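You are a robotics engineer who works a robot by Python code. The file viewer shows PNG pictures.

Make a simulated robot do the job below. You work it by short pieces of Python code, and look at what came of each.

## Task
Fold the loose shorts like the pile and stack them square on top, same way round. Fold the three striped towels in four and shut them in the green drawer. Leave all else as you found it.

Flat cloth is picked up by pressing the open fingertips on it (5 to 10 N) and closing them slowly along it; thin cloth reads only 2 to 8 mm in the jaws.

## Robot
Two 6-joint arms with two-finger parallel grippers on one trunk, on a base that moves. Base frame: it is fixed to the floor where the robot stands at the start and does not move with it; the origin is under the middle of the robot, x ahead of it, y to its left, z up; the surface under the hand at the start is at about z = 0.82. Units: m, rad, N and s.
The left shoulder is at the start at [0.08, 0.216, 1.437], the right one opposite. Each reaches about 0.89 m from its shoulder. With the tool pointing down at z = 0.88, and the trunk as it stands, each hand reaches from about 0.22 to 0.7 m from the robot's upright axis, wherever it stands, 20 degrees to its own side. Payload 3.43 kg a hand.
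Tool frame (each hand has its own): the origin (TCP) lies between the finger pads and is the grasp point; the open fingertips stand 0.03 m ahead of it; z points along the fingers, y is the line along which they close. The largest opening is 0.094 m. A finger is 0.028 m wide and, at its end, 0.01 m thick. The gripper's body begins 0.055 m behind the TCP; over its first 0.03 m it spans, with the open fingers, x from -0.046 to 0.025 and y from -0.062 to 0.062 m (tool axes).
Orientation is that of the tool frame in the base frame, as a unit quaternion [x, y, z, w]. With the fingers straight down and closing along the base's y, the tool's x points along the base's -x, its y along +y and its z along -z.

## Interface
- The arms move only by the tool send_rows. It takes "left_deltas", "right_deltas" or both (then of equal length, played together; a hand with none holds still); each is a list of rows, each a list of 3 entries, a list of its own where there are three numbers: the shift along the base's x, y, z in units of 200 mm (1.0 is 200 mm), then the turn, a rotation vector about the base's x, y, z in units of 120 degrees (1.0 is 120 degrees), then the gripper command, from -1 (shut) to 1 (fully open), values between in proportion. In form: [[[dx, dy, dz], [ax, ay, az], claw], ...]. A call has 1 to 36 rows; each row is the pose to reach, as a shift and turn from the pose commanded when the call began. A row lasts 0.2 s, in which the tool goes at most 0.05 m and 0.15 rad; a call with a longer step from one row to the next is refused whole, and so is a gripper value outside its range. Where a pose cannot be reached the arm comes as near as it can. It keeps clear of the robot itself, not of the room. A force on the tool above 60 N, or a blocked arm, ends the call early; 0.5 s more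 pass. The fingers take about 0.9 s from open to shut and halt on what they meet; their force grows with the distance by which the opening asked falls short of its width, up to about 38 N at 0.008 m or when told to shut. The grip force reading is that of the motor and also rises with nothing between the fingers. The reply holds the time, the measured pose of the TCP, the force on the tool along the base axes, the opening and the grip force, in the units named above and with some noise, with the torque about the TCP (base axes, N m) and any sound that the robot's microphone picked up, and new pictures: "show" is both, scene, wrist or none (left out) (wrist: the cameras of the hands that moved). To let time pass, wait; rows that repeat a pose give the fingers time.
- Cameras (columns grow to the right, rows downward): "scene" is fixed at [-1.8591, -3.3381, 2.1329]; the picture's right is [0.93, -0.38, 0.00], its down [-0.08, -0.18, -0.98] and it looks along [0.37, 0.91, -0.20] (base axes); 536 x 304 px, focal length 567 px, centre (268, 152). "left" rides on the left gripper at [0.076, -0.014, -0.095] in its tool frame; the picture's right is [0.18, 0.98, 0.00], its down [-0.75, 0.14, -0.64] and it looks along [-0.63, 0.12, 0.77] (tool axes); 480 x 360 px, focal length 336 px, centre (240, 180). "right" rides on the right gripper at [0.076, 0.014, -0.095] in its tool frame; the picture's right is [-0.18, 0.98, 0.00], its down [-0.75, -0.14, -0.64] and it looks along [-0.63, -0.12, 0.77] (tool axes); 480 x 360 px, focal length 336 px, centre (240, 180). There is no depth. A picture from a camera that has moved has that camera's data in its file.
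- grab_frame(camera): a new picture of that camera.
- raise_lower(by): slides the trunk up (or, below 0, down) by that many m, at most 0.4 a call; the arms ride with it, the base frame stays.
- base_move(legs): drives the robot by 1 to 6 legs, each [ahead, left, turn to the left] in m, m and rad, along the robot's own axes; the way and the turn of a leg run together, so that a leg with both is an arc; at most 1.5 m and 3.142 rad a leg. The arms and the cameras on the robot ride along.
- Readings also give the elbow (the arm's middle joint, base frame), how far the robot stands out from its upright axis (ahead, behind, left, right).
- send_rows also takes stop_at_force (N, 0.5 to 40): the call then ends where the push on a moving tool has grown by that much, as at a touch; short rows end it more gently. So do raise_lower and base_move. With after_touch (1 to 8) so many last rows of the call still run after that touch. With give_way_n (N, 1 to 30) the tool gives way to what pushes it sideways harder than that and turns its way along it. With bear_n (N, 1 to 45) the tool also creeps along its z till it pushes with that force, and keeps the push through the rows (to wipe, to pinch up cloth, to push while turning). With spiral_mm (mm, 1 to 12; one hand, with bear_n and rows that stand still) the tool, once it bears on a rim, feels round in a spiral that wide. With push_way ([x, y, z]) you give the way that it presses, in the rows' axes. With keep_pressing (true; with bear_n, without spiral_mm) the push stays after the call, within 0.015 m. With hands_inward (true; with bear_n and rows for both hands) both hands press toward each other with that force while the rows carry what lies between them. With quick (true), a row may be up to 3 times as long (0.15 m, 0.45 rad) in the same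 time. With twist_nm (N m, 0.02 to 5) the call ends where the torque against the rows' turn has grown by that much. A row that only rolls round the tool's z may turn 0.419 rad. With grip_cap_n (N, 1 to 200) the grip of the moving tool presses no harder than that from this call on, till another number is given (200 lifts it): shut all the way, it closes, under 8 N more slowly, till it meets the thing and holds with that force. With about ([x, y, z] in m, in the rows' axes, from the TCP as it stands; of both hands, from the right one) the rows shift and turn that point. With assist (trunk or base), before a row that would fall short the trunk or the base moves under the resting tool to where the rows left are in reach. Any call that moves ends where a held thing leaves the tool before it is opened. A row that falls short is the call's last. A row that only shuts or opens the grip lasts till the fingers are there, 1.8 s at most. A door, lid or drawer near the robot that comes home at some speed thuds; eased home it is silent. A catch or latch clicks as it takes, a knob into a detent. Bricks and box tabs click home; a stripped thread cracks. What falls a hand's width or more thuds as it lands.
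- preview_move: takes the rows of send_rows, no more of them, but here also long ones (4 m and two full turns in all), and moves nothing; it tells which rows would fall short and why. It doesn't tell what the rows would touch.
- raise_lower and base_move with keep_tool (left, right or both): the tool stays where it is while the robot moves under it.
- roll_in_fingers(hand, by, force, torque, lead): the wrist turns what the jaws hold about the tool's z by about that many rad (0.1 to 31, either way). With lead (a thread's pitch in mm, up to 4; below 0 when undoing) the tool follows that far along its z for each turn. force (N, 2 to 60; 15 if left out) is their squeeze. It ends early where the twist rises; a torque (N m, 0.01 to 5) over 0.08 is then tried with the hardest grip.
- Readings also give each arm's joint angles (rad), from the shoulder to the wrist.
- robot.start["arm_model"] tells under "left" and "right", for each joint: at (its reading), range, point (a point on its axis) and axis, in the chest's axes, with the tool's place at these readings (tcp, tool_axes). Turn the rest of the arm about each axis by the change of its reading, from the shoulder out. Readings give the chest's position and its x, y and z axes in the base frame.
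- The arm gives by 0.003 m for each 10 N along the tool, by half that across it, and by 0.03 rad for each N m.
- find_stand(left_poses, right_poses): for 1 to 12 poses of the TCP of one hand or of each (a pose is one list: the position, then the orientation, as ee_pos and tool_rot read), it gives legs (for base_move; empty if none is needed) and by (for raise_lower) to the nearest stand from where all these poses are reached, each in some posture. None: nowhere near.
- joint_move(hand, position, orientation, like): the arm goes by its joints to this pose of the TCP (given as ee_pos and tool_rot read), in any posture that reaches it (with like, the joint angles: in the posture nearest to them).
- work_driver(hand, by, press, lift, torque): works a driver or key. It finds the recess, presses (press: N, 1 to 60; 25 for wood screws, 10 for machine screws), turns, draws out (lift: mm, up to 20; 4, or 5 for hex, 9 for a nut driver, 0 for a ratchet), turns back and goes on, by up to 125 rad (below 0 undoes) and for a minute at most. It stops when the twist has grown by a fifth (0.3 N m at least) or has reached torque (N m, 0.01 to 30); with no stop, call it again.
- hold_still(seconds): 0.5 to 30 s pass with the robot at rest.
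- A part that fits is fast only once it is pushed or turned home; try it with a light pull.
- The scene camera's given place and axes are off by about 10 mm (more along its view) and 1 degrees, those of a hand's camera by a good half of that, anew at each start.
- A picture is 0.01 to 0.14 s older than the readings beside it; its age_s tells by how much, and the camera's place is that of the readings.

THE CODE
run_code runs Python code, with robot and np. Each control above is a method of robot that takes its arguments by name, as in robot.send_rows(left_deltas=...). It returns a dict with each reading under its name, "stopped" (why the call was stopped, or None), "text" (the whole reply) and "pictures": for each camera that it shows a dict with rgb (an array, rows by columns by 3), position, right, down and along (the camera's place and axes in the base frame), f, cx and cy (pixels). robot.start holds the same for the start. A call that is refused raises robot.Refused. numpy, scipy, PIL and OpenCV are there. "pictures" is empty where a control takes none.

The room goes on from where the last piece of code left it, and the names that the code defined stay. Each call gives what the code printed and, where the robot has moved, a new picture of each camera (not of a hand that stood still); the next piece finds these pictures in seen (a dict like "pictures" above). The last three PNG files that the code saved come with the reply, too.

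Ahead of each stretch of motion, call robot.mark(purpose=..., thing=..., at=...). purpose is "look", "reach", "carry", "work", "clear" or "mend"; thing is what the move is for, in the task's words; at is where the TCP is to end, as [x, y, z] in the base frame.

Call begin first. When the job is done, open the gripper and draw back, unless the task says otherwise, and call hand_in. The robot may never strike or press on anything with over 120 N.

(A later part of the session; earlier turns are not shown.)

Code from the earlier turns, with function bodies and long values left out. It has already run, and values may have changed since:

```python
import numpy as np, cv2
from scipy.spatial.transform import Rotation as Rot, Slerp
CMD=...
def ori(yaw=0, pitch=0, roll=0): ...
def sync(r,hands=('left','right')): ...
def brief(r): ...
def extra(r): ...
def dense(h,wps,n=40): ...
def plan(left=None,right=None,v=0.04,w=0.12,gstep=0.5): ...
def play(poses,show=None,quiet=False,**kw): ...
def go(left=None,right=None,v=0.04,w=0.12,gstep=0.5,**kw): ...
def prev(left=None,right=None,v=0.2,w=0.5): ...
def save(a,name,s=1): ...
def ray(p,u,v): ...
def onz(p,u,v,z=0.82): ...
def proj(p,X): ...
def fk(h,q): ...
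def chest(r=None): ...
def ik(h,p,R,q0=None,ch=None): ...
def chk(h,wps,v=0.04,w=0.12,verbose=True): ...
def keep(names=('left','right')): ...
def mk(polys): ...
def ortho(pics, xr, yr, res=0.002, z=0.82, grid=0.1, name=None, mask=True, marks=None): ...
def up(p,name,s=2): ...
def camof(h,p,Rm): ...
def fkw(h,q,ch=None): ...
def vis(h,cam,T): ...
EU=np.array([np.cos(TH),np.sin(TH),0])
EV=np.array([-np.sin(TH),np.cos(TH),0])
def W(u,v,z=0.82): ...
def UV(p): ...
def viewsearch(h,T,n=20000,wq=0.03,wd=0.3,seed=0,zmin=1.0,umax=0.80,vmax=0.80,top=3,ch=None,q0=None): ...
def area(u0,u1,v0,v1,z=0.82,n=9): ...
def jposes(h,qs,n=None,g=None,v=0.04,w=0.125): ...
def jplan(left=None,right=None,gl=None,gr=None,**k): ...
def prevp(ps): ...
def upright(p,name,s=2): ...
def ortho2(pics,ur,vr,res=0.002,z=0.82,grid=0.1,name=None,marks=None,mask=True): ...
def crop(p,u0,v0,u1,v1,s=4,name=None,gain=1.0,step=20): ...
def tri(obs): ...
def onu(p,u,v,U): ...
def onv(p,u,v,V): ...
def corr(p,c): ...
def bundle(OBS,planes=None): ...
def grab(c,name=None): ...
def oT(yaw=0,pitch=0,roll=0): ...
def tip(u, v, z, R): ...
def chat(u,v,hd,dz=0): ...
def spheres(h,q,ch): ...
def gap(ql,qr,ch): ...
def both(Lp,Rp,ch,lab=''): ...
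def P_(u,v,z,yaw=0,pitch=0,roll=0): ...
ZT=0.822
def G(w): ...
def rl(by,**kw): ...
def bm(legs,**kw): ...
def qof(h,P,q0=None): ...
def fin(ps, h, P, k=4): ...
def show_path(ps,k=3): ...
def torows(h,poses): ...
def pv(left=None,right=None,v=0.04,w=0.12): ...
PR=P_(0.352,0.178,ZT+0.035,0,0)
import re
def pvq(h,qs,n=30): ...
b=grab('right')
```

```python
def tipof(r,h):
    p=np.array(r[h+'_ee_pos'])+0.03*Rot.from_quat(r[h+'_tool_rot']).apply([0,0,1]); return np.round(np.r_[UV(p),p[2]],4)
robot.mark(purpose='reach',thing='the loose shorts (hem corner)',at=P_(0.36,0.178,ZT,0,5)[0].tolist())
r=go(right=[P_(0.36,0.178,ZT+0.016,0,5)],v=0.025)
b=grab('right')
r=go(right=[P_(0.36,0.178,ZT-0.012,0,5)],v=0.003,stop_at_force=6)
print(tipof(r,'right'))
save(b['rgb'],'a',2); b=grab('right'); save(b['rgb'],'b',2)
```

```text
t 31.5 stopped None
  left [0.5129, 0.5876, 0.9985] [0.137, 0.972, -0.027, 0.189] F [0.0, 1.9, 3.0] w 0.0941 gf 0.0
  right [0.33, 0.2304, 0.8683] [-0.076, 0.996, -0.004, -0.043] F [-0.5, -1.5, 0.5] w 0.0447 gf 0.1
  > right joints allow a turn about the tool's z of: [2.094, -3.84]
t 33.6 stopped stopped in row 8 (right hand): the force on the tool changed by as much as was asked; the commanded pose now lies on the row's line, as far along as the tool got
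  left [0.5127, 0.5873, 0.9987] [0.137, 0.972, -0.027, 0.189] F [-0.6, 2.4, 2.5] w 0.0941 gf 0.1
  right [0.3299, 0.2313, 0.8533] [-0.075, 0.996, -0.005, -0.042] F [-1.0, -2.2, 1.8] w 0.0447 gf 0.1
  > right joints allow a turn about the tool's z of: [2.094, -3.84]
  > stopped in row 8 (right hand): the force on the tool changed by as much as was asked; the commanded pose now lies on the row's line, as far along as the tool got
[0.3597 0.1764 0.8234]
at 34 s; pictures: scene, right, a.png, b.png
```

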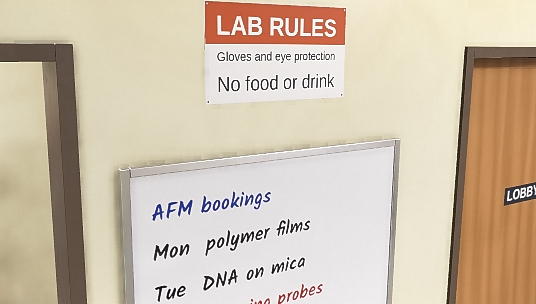

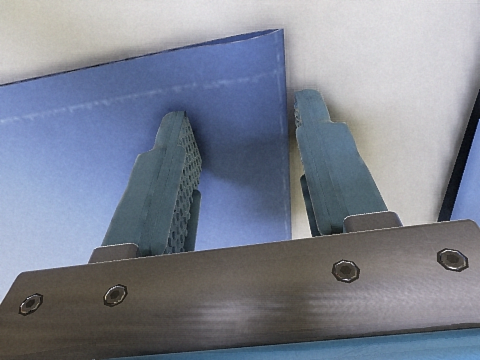

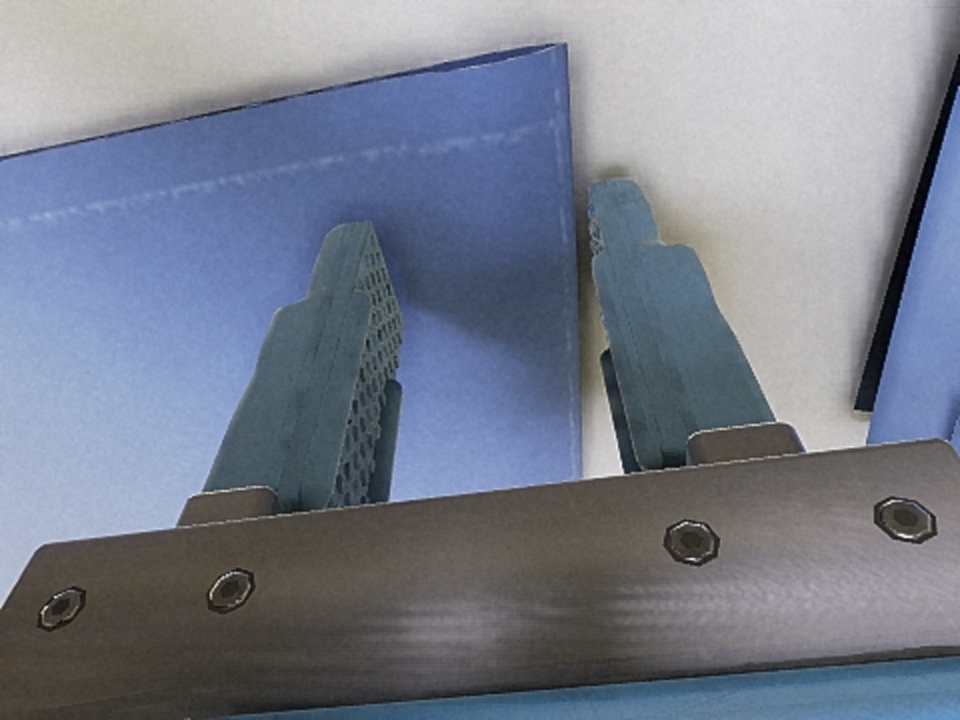

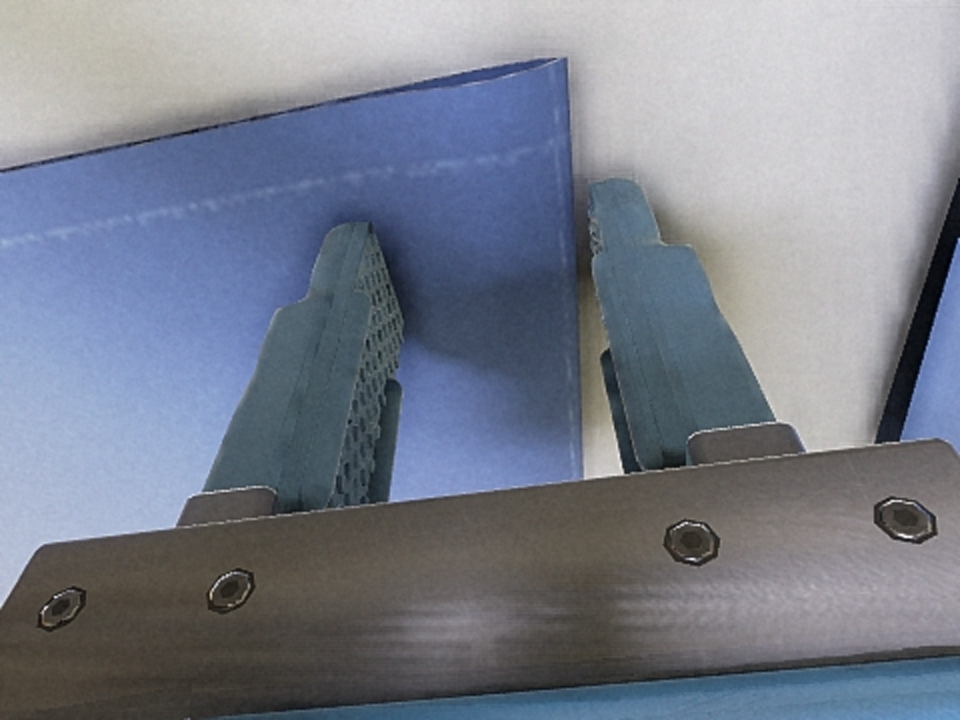

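```python
def pinch(hands,force=7,n=10,pre=3,**kw):
    ps={}
    for h in hands:
        g0=CMD[h]['g']; gs=[g0]*pre+list(np.linspace(g0,-1,n+1)[1:])+[-1]*2
        ps[h]=[(CMD[h]['p'].copy(),CMD[h]['R'],g) for g in gs]
    r=play(ps,bear_n=force,push_way=[0,0,-1],**kw)
    for h in hands: print(h,tipof(r,h))
    return r
robot.mark(purpose='work',thing='the loose shorts (pinch the hem corner)',at=CMD['right']['p'].tolist())
r=pinch(['right'])
b=grab('right'); save(b['rgb'],'b',2)
```

```text
t 42.5 stopped None
  left [0.5126, 0.5874, 0.9989] [0.137, 0.972, -0.027, 0.189] F [-0.6, 2.6, 2.0] w 0.0941 gf 0.0
  right [0.3305, 0.232, 0.8531] [-0.08, 0.996, -0.002, -0.043] F [-0.7, -1.1, 6.1] w 0.0025 gf 38.3
  > right joints allow a turn about the tool's z of: [2.094, -3.84]
right [0.3603 0.1771 0.8232]
at 43 s; pictures: scene, right, b.png
```

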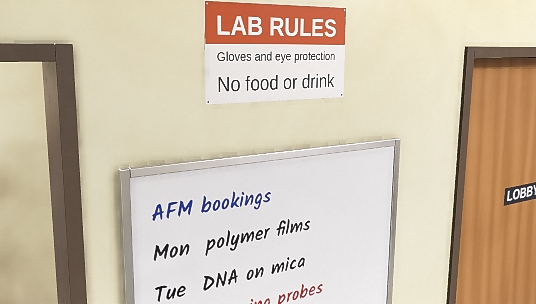

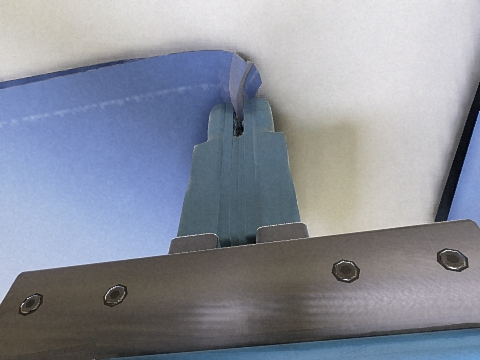

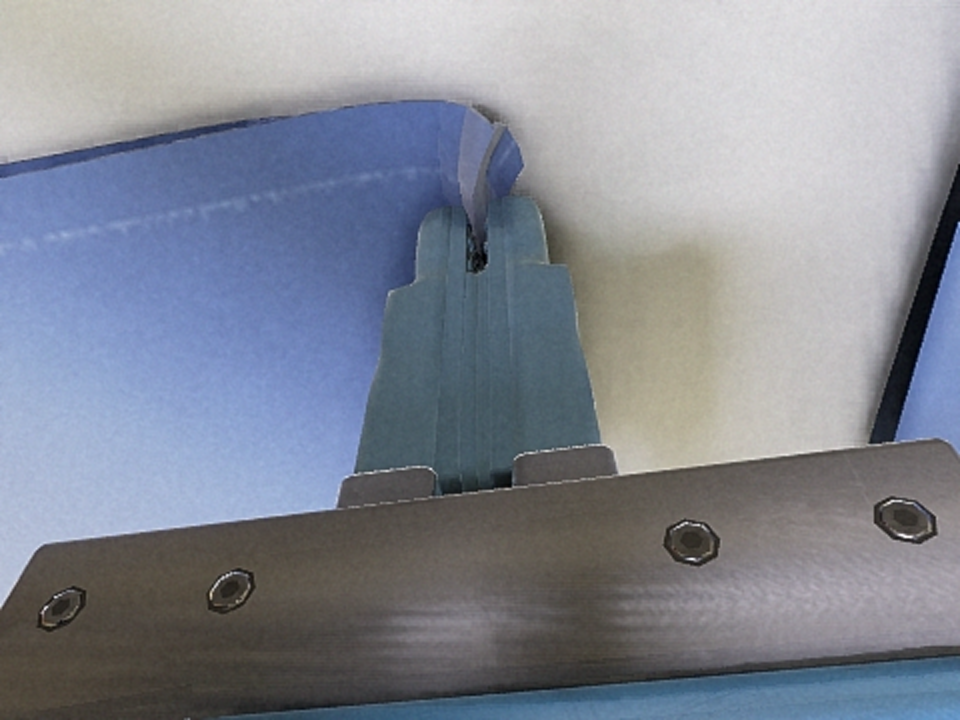

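```python
R1=P_(0.362,0.15,ZT+0.05,0,0); R2=P_(0.367,0.045,ZT+0.11,0,-17)
L1=P_(0.66,0.33,ZT+0.15,-15,-22); L2=P_(0.74,0.12,ZT+0.13,0,-22); L3=P_(0.765,0.06,ZT+0.06,0,-22)
both(L3,R2,chest()); both(P_(0.778,0.055,ZT,0,-22),R2,chest())
ps=plan(left=[(L1[0],L1[1],G(0.08)),(L2[0],L2[1],G(0.06)),(L3[0],L3[1],G(0.046))],right=[R1,R2,R2],v=0.025)
prevp(ps)
robot.mark(purpose='work',thing='the loose shorts (lift the hem corner, reach the waistband corner)',at=L3[0].tolist())
r=play(ps)
a=grab('left'); b=grab('right'); save(a['rgb'],'b',2)
ortho2([a],(0.7,0.9),(-0.1,0.2),res=0.0004,z=0.828,grid=0.05,name='a',mask=False);
```

```text
| l e0.000 m0.70 [-0.18  0.73  0.94 -0.13 -1.3   0.35] | r e0.000 m0.01 [-0.88  0.04  2.19 -0.21 -2.    0.61] gap 0.028
 | l e0.000 m0.43 [-0.18  0.88  0.46 -0.15 -0.98  0.4 ] | r e0.000 m0.01 [-0.88  0.04  2.19 -0.21 -2.    0.61] gap 0.037
every row is in reach
t 47.5 stopped None
  left [0.7342, 0.175, 0.911] [-0.078, 0.979, 0.017, 0.189] F [-1.9, 0.5, 1.8] w 0.046 gf 0.0
  right [0.3462, 0.1001, 0.9579] [-0.078, 0.986, 0.011, 0.146] F [0.5, -0.2, -1.7] w 0.0023 gf 38.0
  > left joints allow a turn about the tool's z of: [3.316, -2.618]
  > right joints allow a turn about the tool's z of: [1.047, -3.491]
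at 48 s; pictures: scene, right, left, b.png, a.png
```

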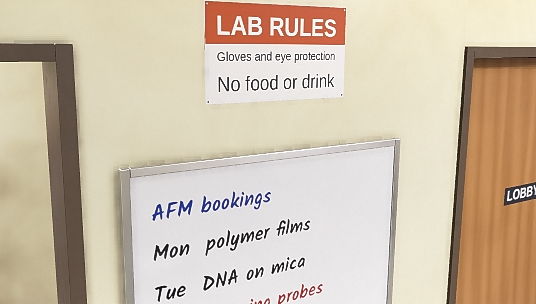

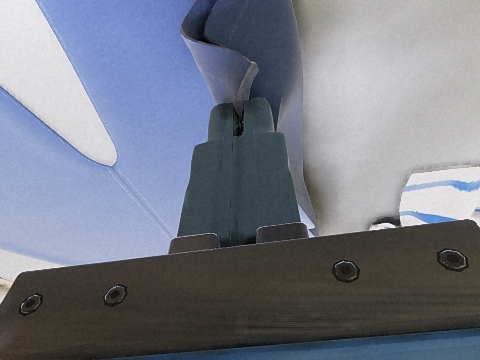

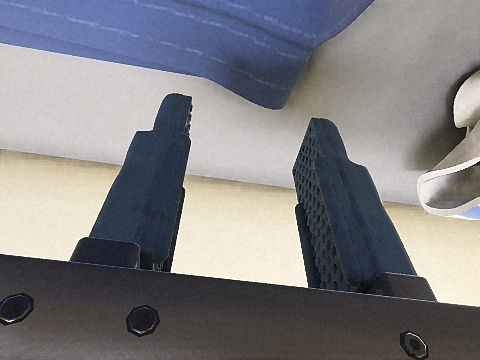

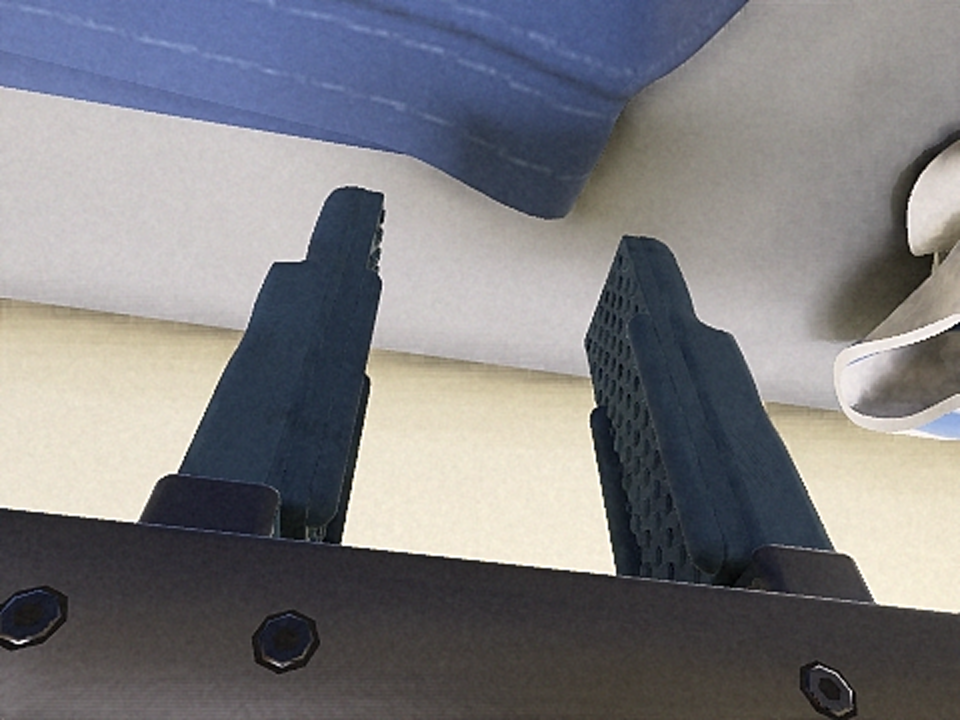

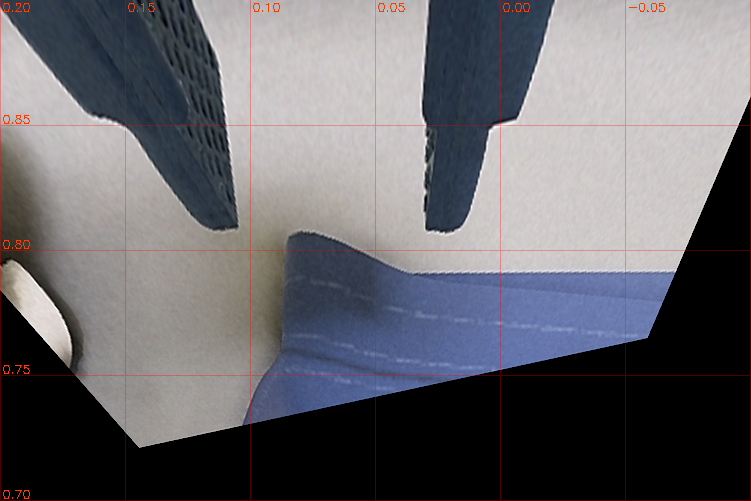

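```python
robot.mark(purpose='reach',thing='the loose shorts (waistband corner)',at=P_(0.778,0.067,ZT+0.005,0,-20)[0].tolist())
both(P_(0.778,0.067,ZT+0.004,0,-20),R2,chest())
r=go(left=[P_(0.778,0.067,ZT+0.025,0,-20),P_(0.778,0.067,ZT+0.011,0,-20)],v=[0.02,0.008])
print(tipof(r,'left')); a=grab('left'); save(a['rgb'],'a',2)
robot.mark(purpose='work',thing='the loose shorts (pinch the waistband corner)',at=P_(0.778,0.067,ZT+0.005,0,-20)[0].tolist())
r=pinch(['left'],pre=5,n=8)
a=grab('left'); save(a['rgb'],'b',2)
```

```text
| l e0.000 m0.44 [-0.16  0.88  0.48 -0.12 -1.03  0.36] | r e0.000 m0.01 [-0.88  0.04  2.19 -0.21 -2.    0.61] gap 0.044
t 48.8 stopped None
  left [0.7481, 0.1845, 0.862] [-0.078, 0.982, 0.016, 0.173] F [-1.0, 3.3, 1.2] w 0.046 gf 0.1
  right [0.3464, 0.1, 0.9578] [-0.078, 0.986, 0.011, 0.146] F [0.6, -0.2, -1.7] w 0.0023 gf 37.4
  > left joints allow a turn about the tool's z of: [3.316, -2.618]
[0.7781 0.0645 0.8338]
t 53.8 stopped None
  left [0.7483, 0.1834, 0.8556] [-0.076, 0.982, 0.013, 0.172] F [0.7, 2.6, 5.8] w 0.005 gf 25.6
  right [0.3457, 0.0997, 0.9581] [-0.078, 0.986, 0.012, 0.147] F [0.8, 0.1, -1.4] w 0.0023 gf 37.8
  > left joints allow a turn about the tool's z of: [3.316, -2.618]
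left [0.778  0.0632 0.8274]
at 54 s; pictures: scene, left, a.png, b.png
```

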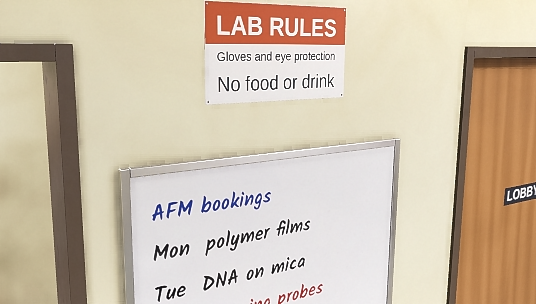

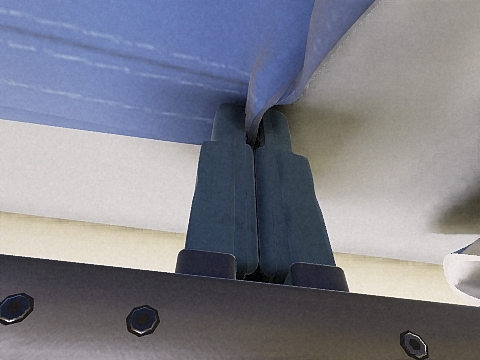

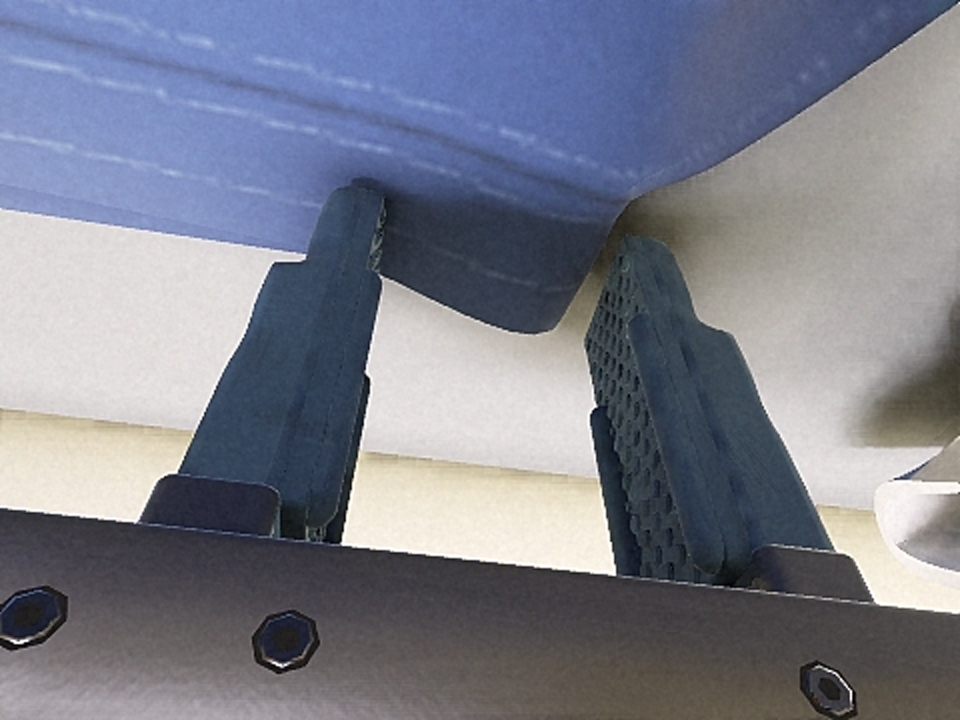

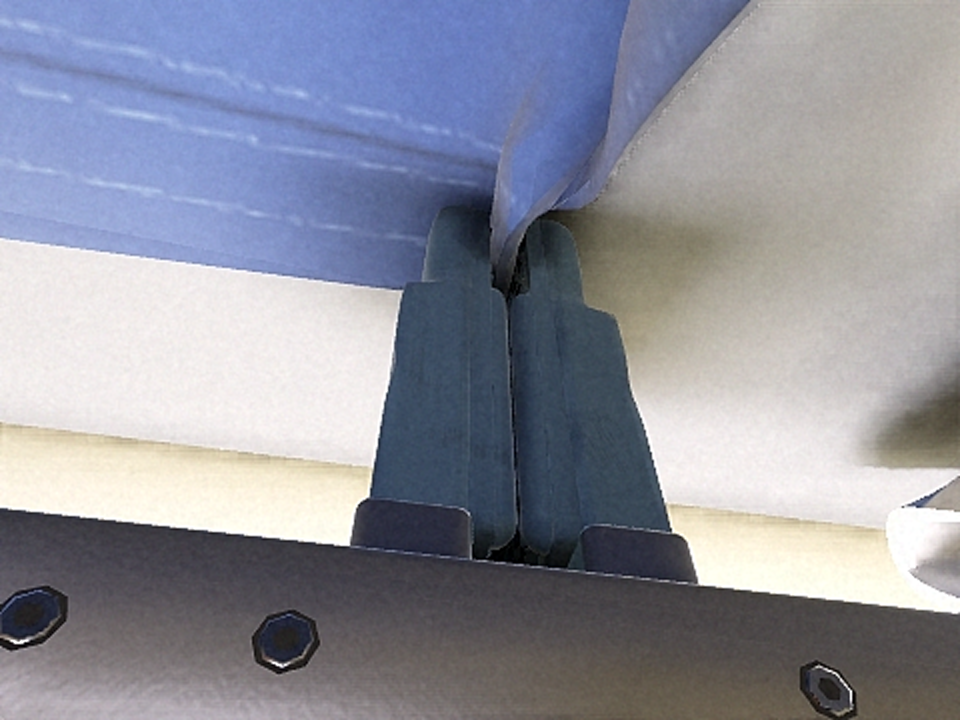

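```python
def bmw(du,dv,dh=0,**kw):
    # straight move by a table-frame shift
    A=chest()[1]; d=A.T@(EU*du+EV*dv); return bm([[float(d[0]),float(d[1]),float(np.radians(dh))]],**kw)
LA=P_(0.772,0.05,ZT+0.04,0,-20); LB=P_(0.772,0.022,ZT+0.075,0,-20)
RB=P_(0.362,0.025,ZT+0.165,0,-33)
both(LB,RB,chest())
ps=plan(left=[LA,LB],right=[P_(0.365,0.035,ZT+0.138,0,-25),RB],v=0.015); prevp(ps)
robot.mark(purpose='work',thing='the loose shorts (fold lengthwise)',at=LB[0].tolist())
r=play(ps)
robot.mark(purpose='work',thing='the loose shorts (fold lengthwise)',at=P_(0.772,-0.12,ZT+0.075,0,-20)[0].tolist())
a=grab('left'); b=grab('right')
```

```text
| l e0.000 m0.72 [-0.23  0.85  0.76 -0.13 -1.29  0.4 ] | r e0.000 m0.11 [-0.98 -0.06  2.41 -0.44 -1.9   0.59] gap 0.042
every row is in reach
t 55.4 stopped None
  left [0.7477, 0.1422, 0.9232] [-0.078, 0.982, 0.017, 0.172] F [-1.1, 1.5, 2.1] w 0.005 gf 25.4
  right [0.3367, 0.0782, 1.0101] [-0.075, 0.957, 0.023, 0.281] F [-0.1, -1.6, -1.1] w 0.0023 gf 37.3
  > left joints allow a turn about the tool's z of: [3.316, -2.443]
  > right joints allow a turn about the tool's z of: [2.269, -3.491]
at 56 s; pictures: scene, right, left
```

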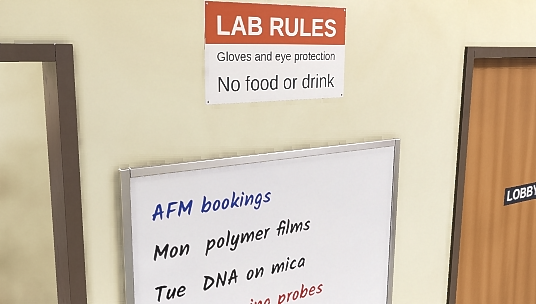

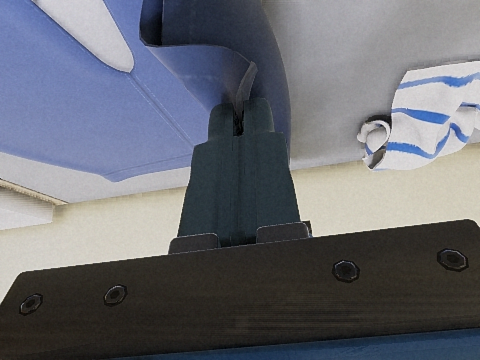

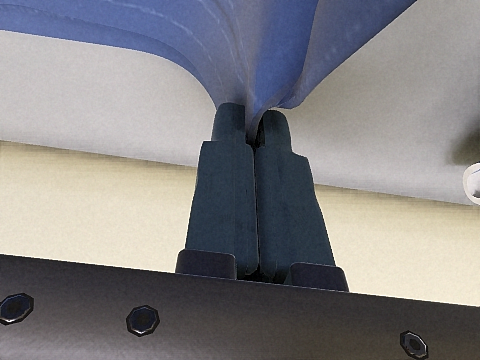

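```python
def pt(p,u,v,z=0.824):
    X=onz(p,u,v,z); return np.round(UV(X),3)
print(pt(b,129,72),pt(b,113,181,0.826))
robot.mark(purpose='work',thing='the loose shorts (fold lengthwise)',at=P_(0.777,-0.238,ZT+0.075,0,-20)[0].tolist())
r=bmw(0.005,-0.26)
print(tipof(r,'left'),tipof(r,'right'))
a=grab('left'); b=grab('right'); save(a['rgb'],'a',2); save(b['rgb'],'b',2)
ortho2([a,b],(0.3,0.9),(-0.5,0.1),res=0.0008,z=0.825,grid=0.05,name='c',mask=False);
```

```text
[ 0.509 -0.103] [ 0.81  -0.283]
t 58.3 stopped None
  left [0.7943, -0.1138, 0.9222] [-0.079, 0.982, 0.014, 0.173] F [-1.8, -0.1, 0.7] w 0.005 gf 25.6
  right [0.3834, -0.1781, 1.0097] [-0.074, 0.956, 0.023, 0.281] F [-0.5, -1.1, -0.4] w 0.0023 gf 37.8
base [0.0457, -0.2042, -0.001] chest [0.047, -0.2018, 1.3519]
[ 0.7767 -0.2374  0.894 ] [ 0.3668 -0.2362  0.9845]
at 59 s; pictures: scene, right, left, a.png, b.png, c.png
```

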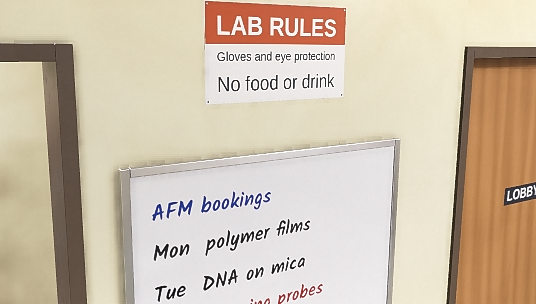

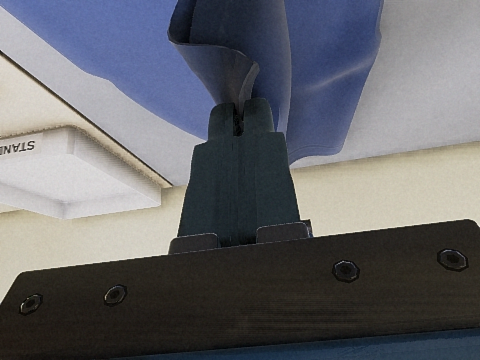

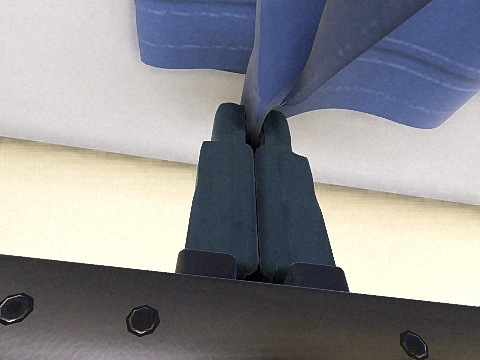

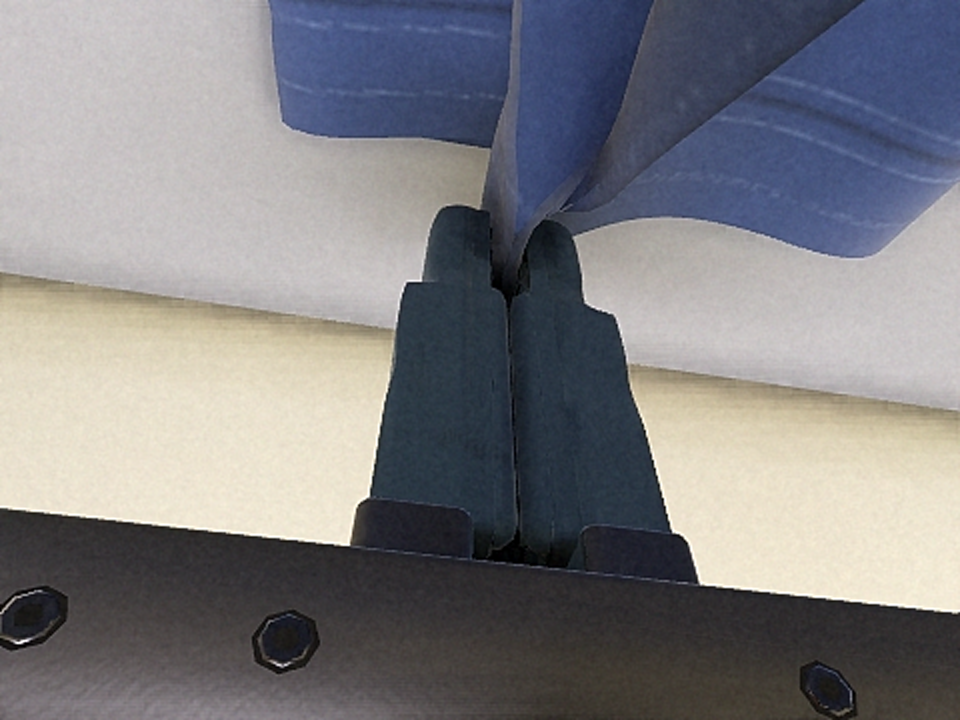

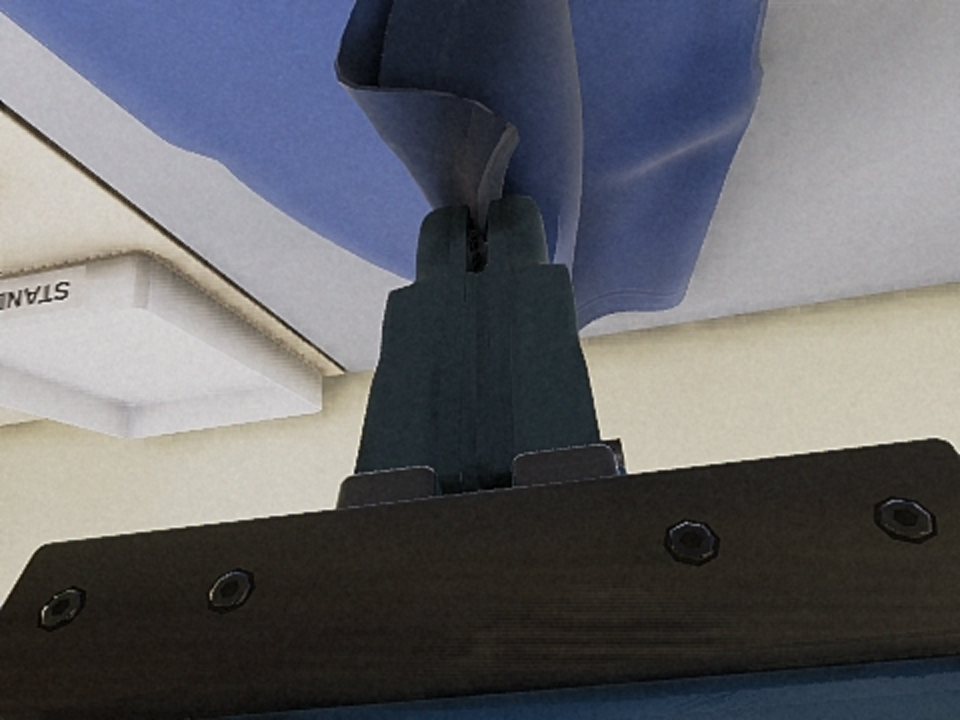

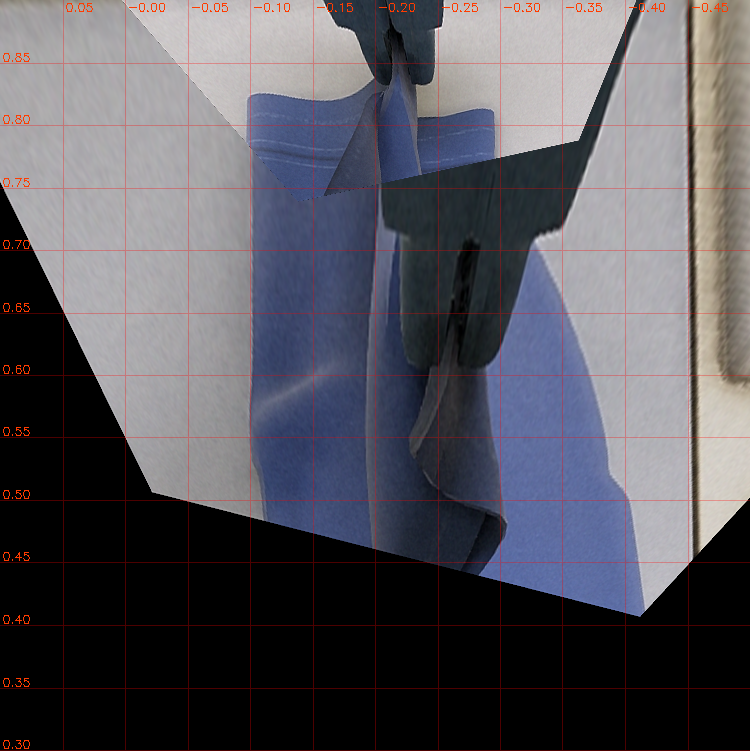

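```python
LE=P_(0.779,-0.259,ZT+0.016,0,-20,10); RE=P_(0.361,-0.381,ZT+0.014,0,-3,25)
both(LE,RE,chest())
ps=plan(left=[P_(0.778,-0.249,ZT+0.05,0,-20,5),LE],right=[P_(0.363,-0.335,ZT+0.085,0,-18,15),RE],v=0.02); prevp(ps)
robot.mark(purpose='work',thing='the loose shorts (fold lengthwise)',at=LE[0].tolist())
r=play(ps)
print(tipof(r,'left'),tipof(r,'right'),r['chest position'])
a=grab('left'); b=grab('right'); save(a['rgb'],'a',2); save(b['rgb'],'b',2)
```

```text
| l e0.021 m0.18 [-0.31  1.03  0.22 -0.36 -1.01  0.65] | r e0.000 m0.14 [ 0.01 -0.16  2.03  0.46 -1.87 -0.04] gap 0.218
left hand would fall short: row 9, 10, 11, 12 (row 9: the arm is stretched; short by 0.008 m and 0.017 rad; the last pose is in reach with the trunk moved by -0.1 m; with assist the robot looks for a place from which the rows are in reach)
t 60.8 stopped None
  left [0.7977, -0.1288, 0.8933] [-0.088, 0.98, 0.063, 0.17] F [-0.3, 1.7, 2.3] w 0.005 gf 25.7
  right [0.4089, -0.3014, 0.9059] [-0.091, 0.977, 0.171, 0.093] F [-0.9, 0.0, 0.1] w 0.0023 gf 38.3
  > left hand out of reach, approached as far as the arm can: row 9 (row 9: the arm is stretched; short by 0.008 m and 0.017 rad)
  > left joints allow a turn about the tool's z of: [3.491, -2.443]
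  > right joints allow a turn about the tool's z of: [2.793, -2.967]
[ 0.7777 -0.2498  0.8653] [ 0.3625 -0.3523  0.8782] [0.0468, -0.2005, 1.3517]
at 61 s; pictures: scene, right, left, a.png, b.png
```

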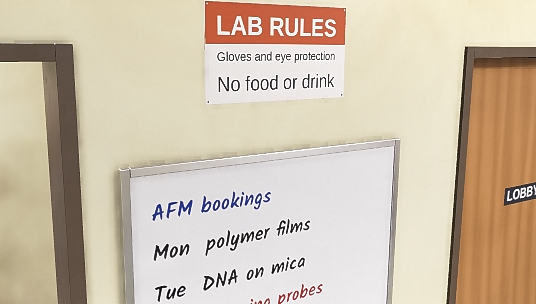

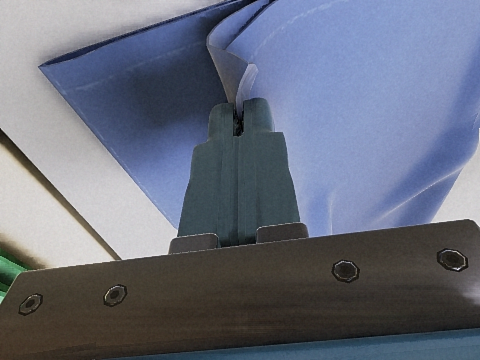

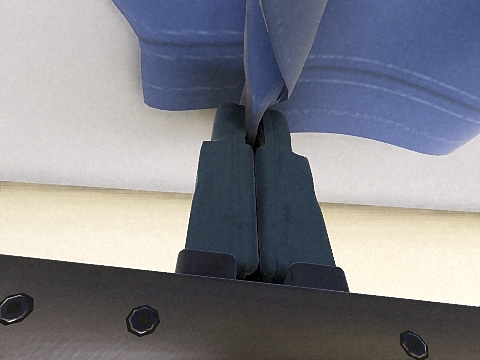

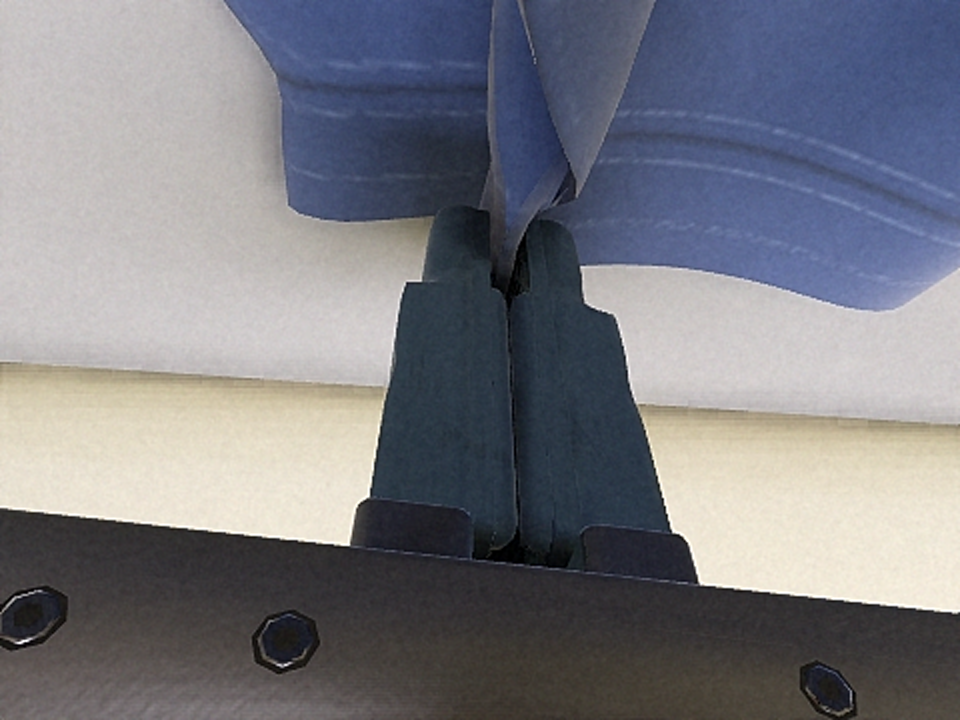

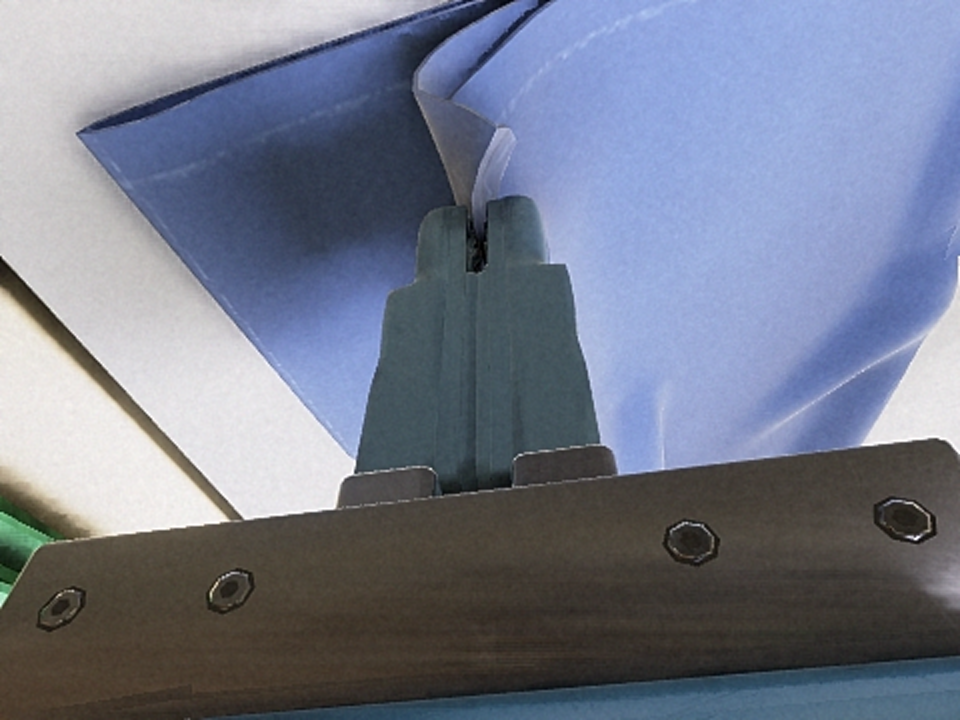

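```python
sync(r)
print('hem corner',pt(b,39,67,0.825),'edge',pt(b,170,222,0.825),'waist',pt(a,144,103,0.83))
robot.mark(purpose='work',thing='the loose shorts (fold lengthwise)',at=LE[0].tolist())
r=rl(-0.027)
LE=P_(0.779,-0.259,ZT+0.016,0,-21,5); RE=P_(0.361,-0.381,ZT+0.014,0,-5,25)
both(LE,RE,chest())
ps=plan(left=[LE],right=[RE],v=0.012); prevp(ps)
```

```text
hem corner [ 0.336 -0.427] edge [ 0.483 -0.408] waist [ 0.805 -0.295]
t 62.1 stopped None
  left [0.7969, -0.1292, 0.8678] [-0.088, 0.98, 0.063, 0.17] F [0.1, 1.1, 2.6] w 0.005 gf 26.2
  right [0.4088, -0.3014, 0.8801] [-0.091, 0.977, 0.171, 0.094] F [0.2, -1.3, 0.6] w 0.0023 gf 37.8
 | l e0.002 m0.18 [-0.29  1.07  0.22 -0.28 -1.    0.58] | r e0.000 m0.09 [ 0.01 -0.16  2.12  0.47 -1.92 -0.02] gap 0.221
every row is in reach
at 63 s; pictures: scene, right, left
```

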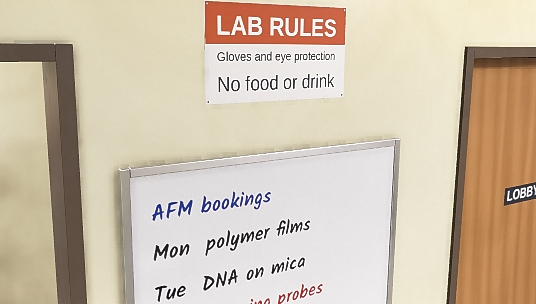

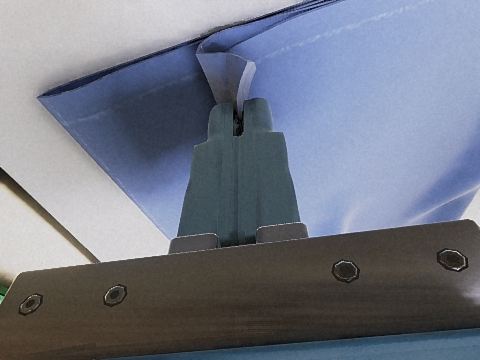

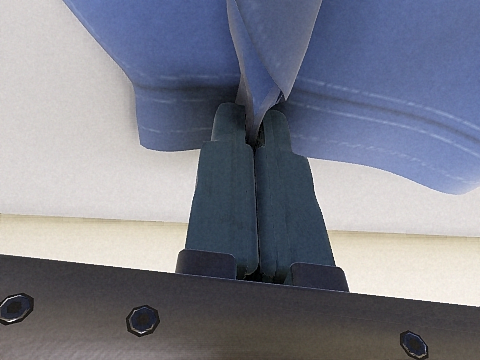

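```python
LE=P_(0.779,-0.258,ZT+0.017,0,-21,5); RE=P_(0.367,-0.386,ZT+0.014,0,-5,25)
r=go(left=[LE],right=[RE],v=0.012)
robot.mark(purpose='clear',thing='the loose shorts',at=P_(0.76,-0.27,ZT+0.08,0,-20,5)[0].tolist())
l1=P_(0.779,-0.260,ZT+0.02,0,-21,5); r1=P_(0.367,-0.388,ZT+0.021,0,-5,25)
l2=P_(0.775,-0.285,ZT+0.035,0,-21,0); r2=P_(0.367,-0.42,ZT+0.034,0,-5,25)
l3=P_(0.74,-0.27,ZT+0.10,0,-15,0); r3=P_(0.367,-0.42,ZT+0.07,0,-7,15)
both(l2,r2,chest());both(l3,r3,chest())
ps=plan(left=[l1+(G(0.035),),l1,l2,l3],right=[r1+(G(0.035),),r1,r2,r3],v=[0.02,0.02,0.012,0.03],gstep=0.25); prevp(ps)
```

```text
t 64.0 stopped None
  left [0.7989, -0.1357, 0.8665] [-0.083, 0.979, 0.057, 0.178] F [-0.8, 2.3, 1.0] w 0.005 gf 26.2
  right [0.4225, -0.3362, 0.8627] [-0.086, 0.971, 0.22, 0.023] F [-0.2, 0.1, -0.3] w 0.0023 gf 38.0
  > left joints allow a turn about the tool's z of: [0.0, -0.175]
  > right joints allow a turn about the tool's z of: [2.967, -2.967]
 | l e0.000 m0.47 [-0.3   0.96  0.51 -0.18 -1.14  0.51] | r e0.005 m0.00 [ 0.14 -0.11  2.13  0.49 -2.01 -0.09] gap 0.222
 | l e0.000 m0.44 [-0.29  0.84  0.96 -0.11 -1.57  0.43] | r e0.019 m0.00 [ 0.01 -0.13  2.28  0.32 -2.01 -0.02] gap 0.201
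right hand would fall short: row 7, 8, 9, 10 (row 7: joint 5 at its end (1 is at the shoulder); short by 0.007 m and 0.0 rad; the last pose is in reach with the trunk moved by 0.05 m; with assist the robot looks for a place from which the rows are in reach)
at 65 s; pictures: scene, right, left
```

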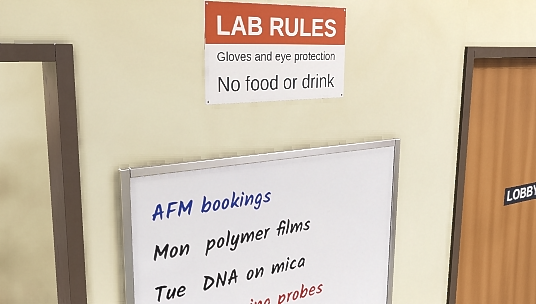

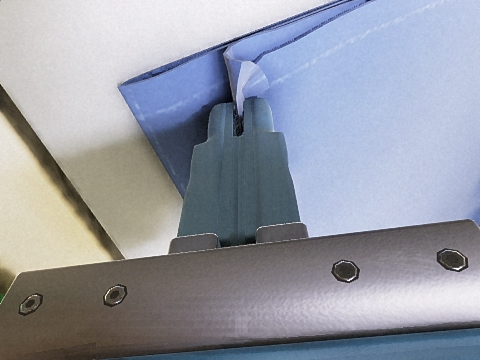

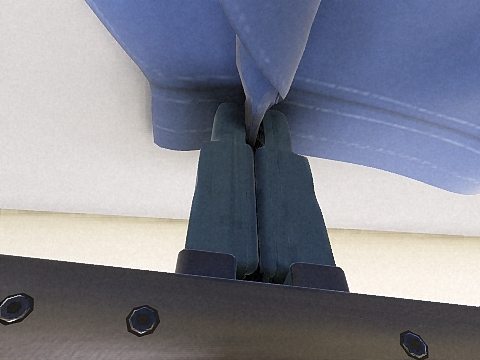

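```python
l1=P_(0.779,-0.260,ZT+0.017,0,-21,4); r1=P_(0.367,-0.388,ZT+0.022,0,-8,22)
both(l1,r1,chest())
r=go(left=[l1+(G(0.05),),l1],right=[r1+(G(0.05),),r1],v=0.02,gstep=0.27)
a=grab('left'); b=grab('right'); save(a['rgb'],'a',2); save(b['rgb'],'b',2)
```

```text
| l e0.000 m0.20 [-0.29  1.06  0.23 -0.26 -1.01  0.57] | r e0.000 m0.11 [ 0.   -0.16  2.16  0.42 -1.9  -0.03] gap 0.217
t 65.9 stopped None
  left [0.7998, -0.1374, 0.8666] [-0.084, 0.979, 0.053, 0.178] F [0.4, 1.9, 0.5] w 0.0496 gf 0.0
  right [0.4209, -0.3374, 0.8707] [-0.09, 0.975, 0.196, 0.052] F [-0.8, -0.3, -1.0] w 0.0498 gf 0.1
  > left joints allow a turn about the tool's z of: [3.491, -2.443]
  > right joints allow a turn about the tool's z of: [2.967, -2.967]
at 66 s; pictures: scene, right, left, a.png, b.png
```

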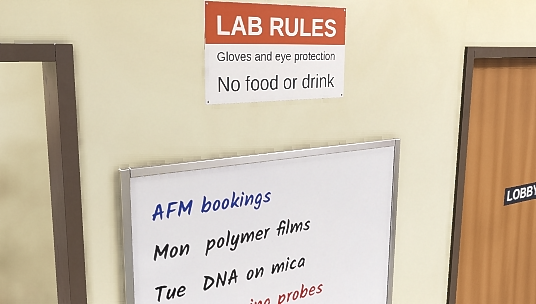

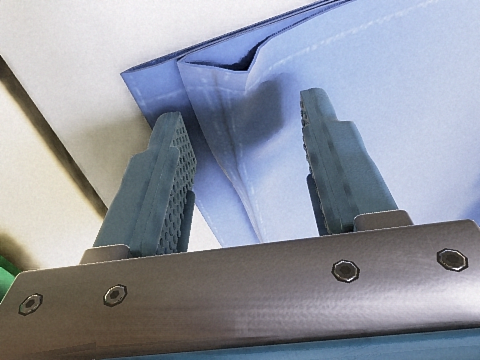

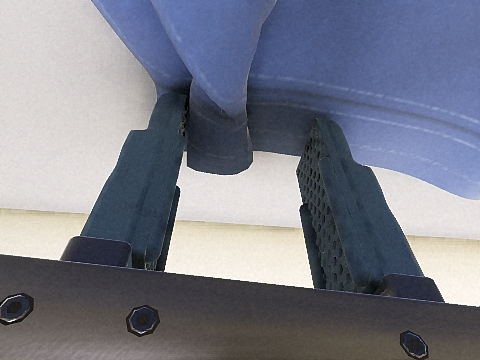

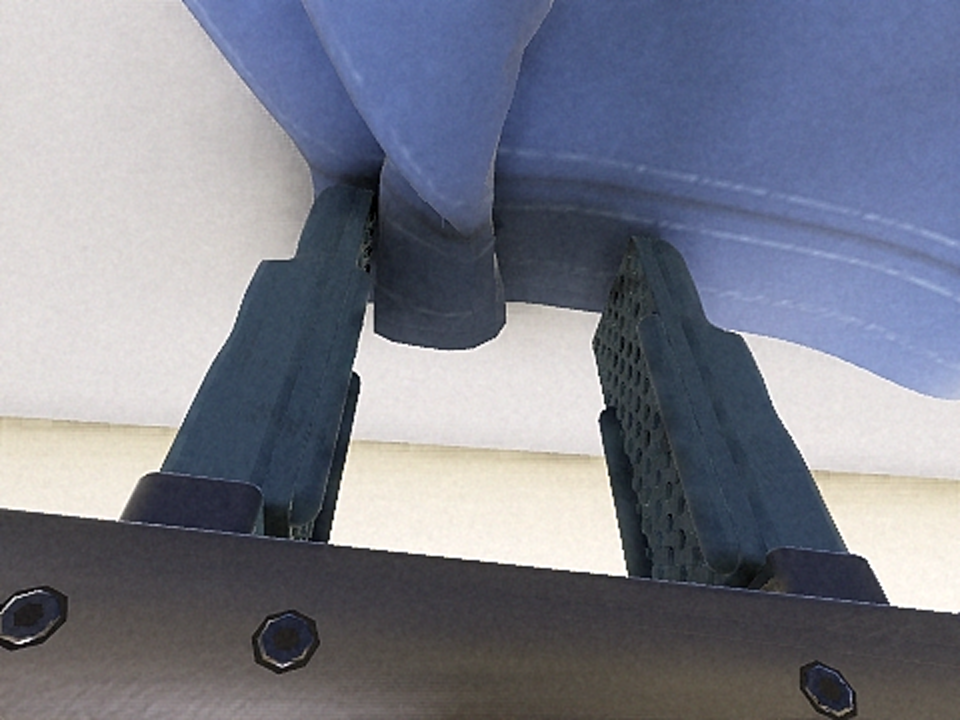

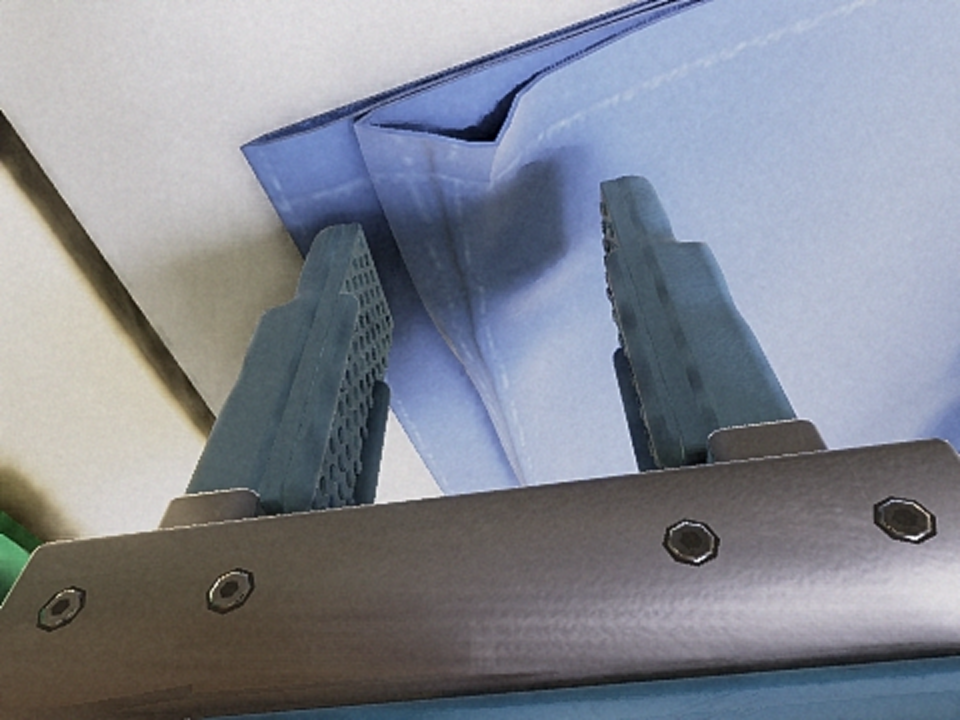

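```python
robot.mark(purpose='work',thing='the loose shorts (smooth the folded edge)',at=P_(0.775,-0.325,ZT+0.014,0,-21,-8)[0].tolist())
l1=P_(0.777,-0.268,ZT+0.016,0,-21,-4); r1=P_(0.372,-0.392,ZT+0.010,0,-8,0)
l2=P_(0.774,-0.325,ZT+0.016,0,-21,-10); r2=P_(0.372,-0.44,ZT+0.010,0,-8,0)
l3=P_(0.72,-0.30,ZT+0.13,0,-18,0); r3=P_(0.36,-0.40,ZT+0.10,0,-25,0)
for l_,r_ in((l1,r1),(l2,r2),(l3,r3)): both(l_,r_,chest())
ps=plan(left=[l1,l2,l3+(1,)],right=[r1,r2,r3+(1,)],v=[0.01,0.01,0.03]); prevp(ps)
```

```text
| l e0.000 m0.55 [-0.25  0.89  0.58 -0.09 -1.11  0.42] | r e0.000 m0.12 [-0.3  -0.15  2.18 -0.02 -1.88  0.13] gap 0.172
 | l e0.001 m0.18 [-0.3   1.06  0.22 -0.   -0.88  0.43] | r e0.000 m0.13 [-0.13 -0.16  2.18  0.   -1.88 -0.03] gap 0.202
 | l e0.000 m0.36 [-0.36  0.81  1.12 -0.15 -1.65  0.48] | r e0.000 m0.03 [-0.31 -0.29  2.53 -0.07 -1.81  0.12] gap 0.145
every row is in reach
at 66 s; pictures: scene
```

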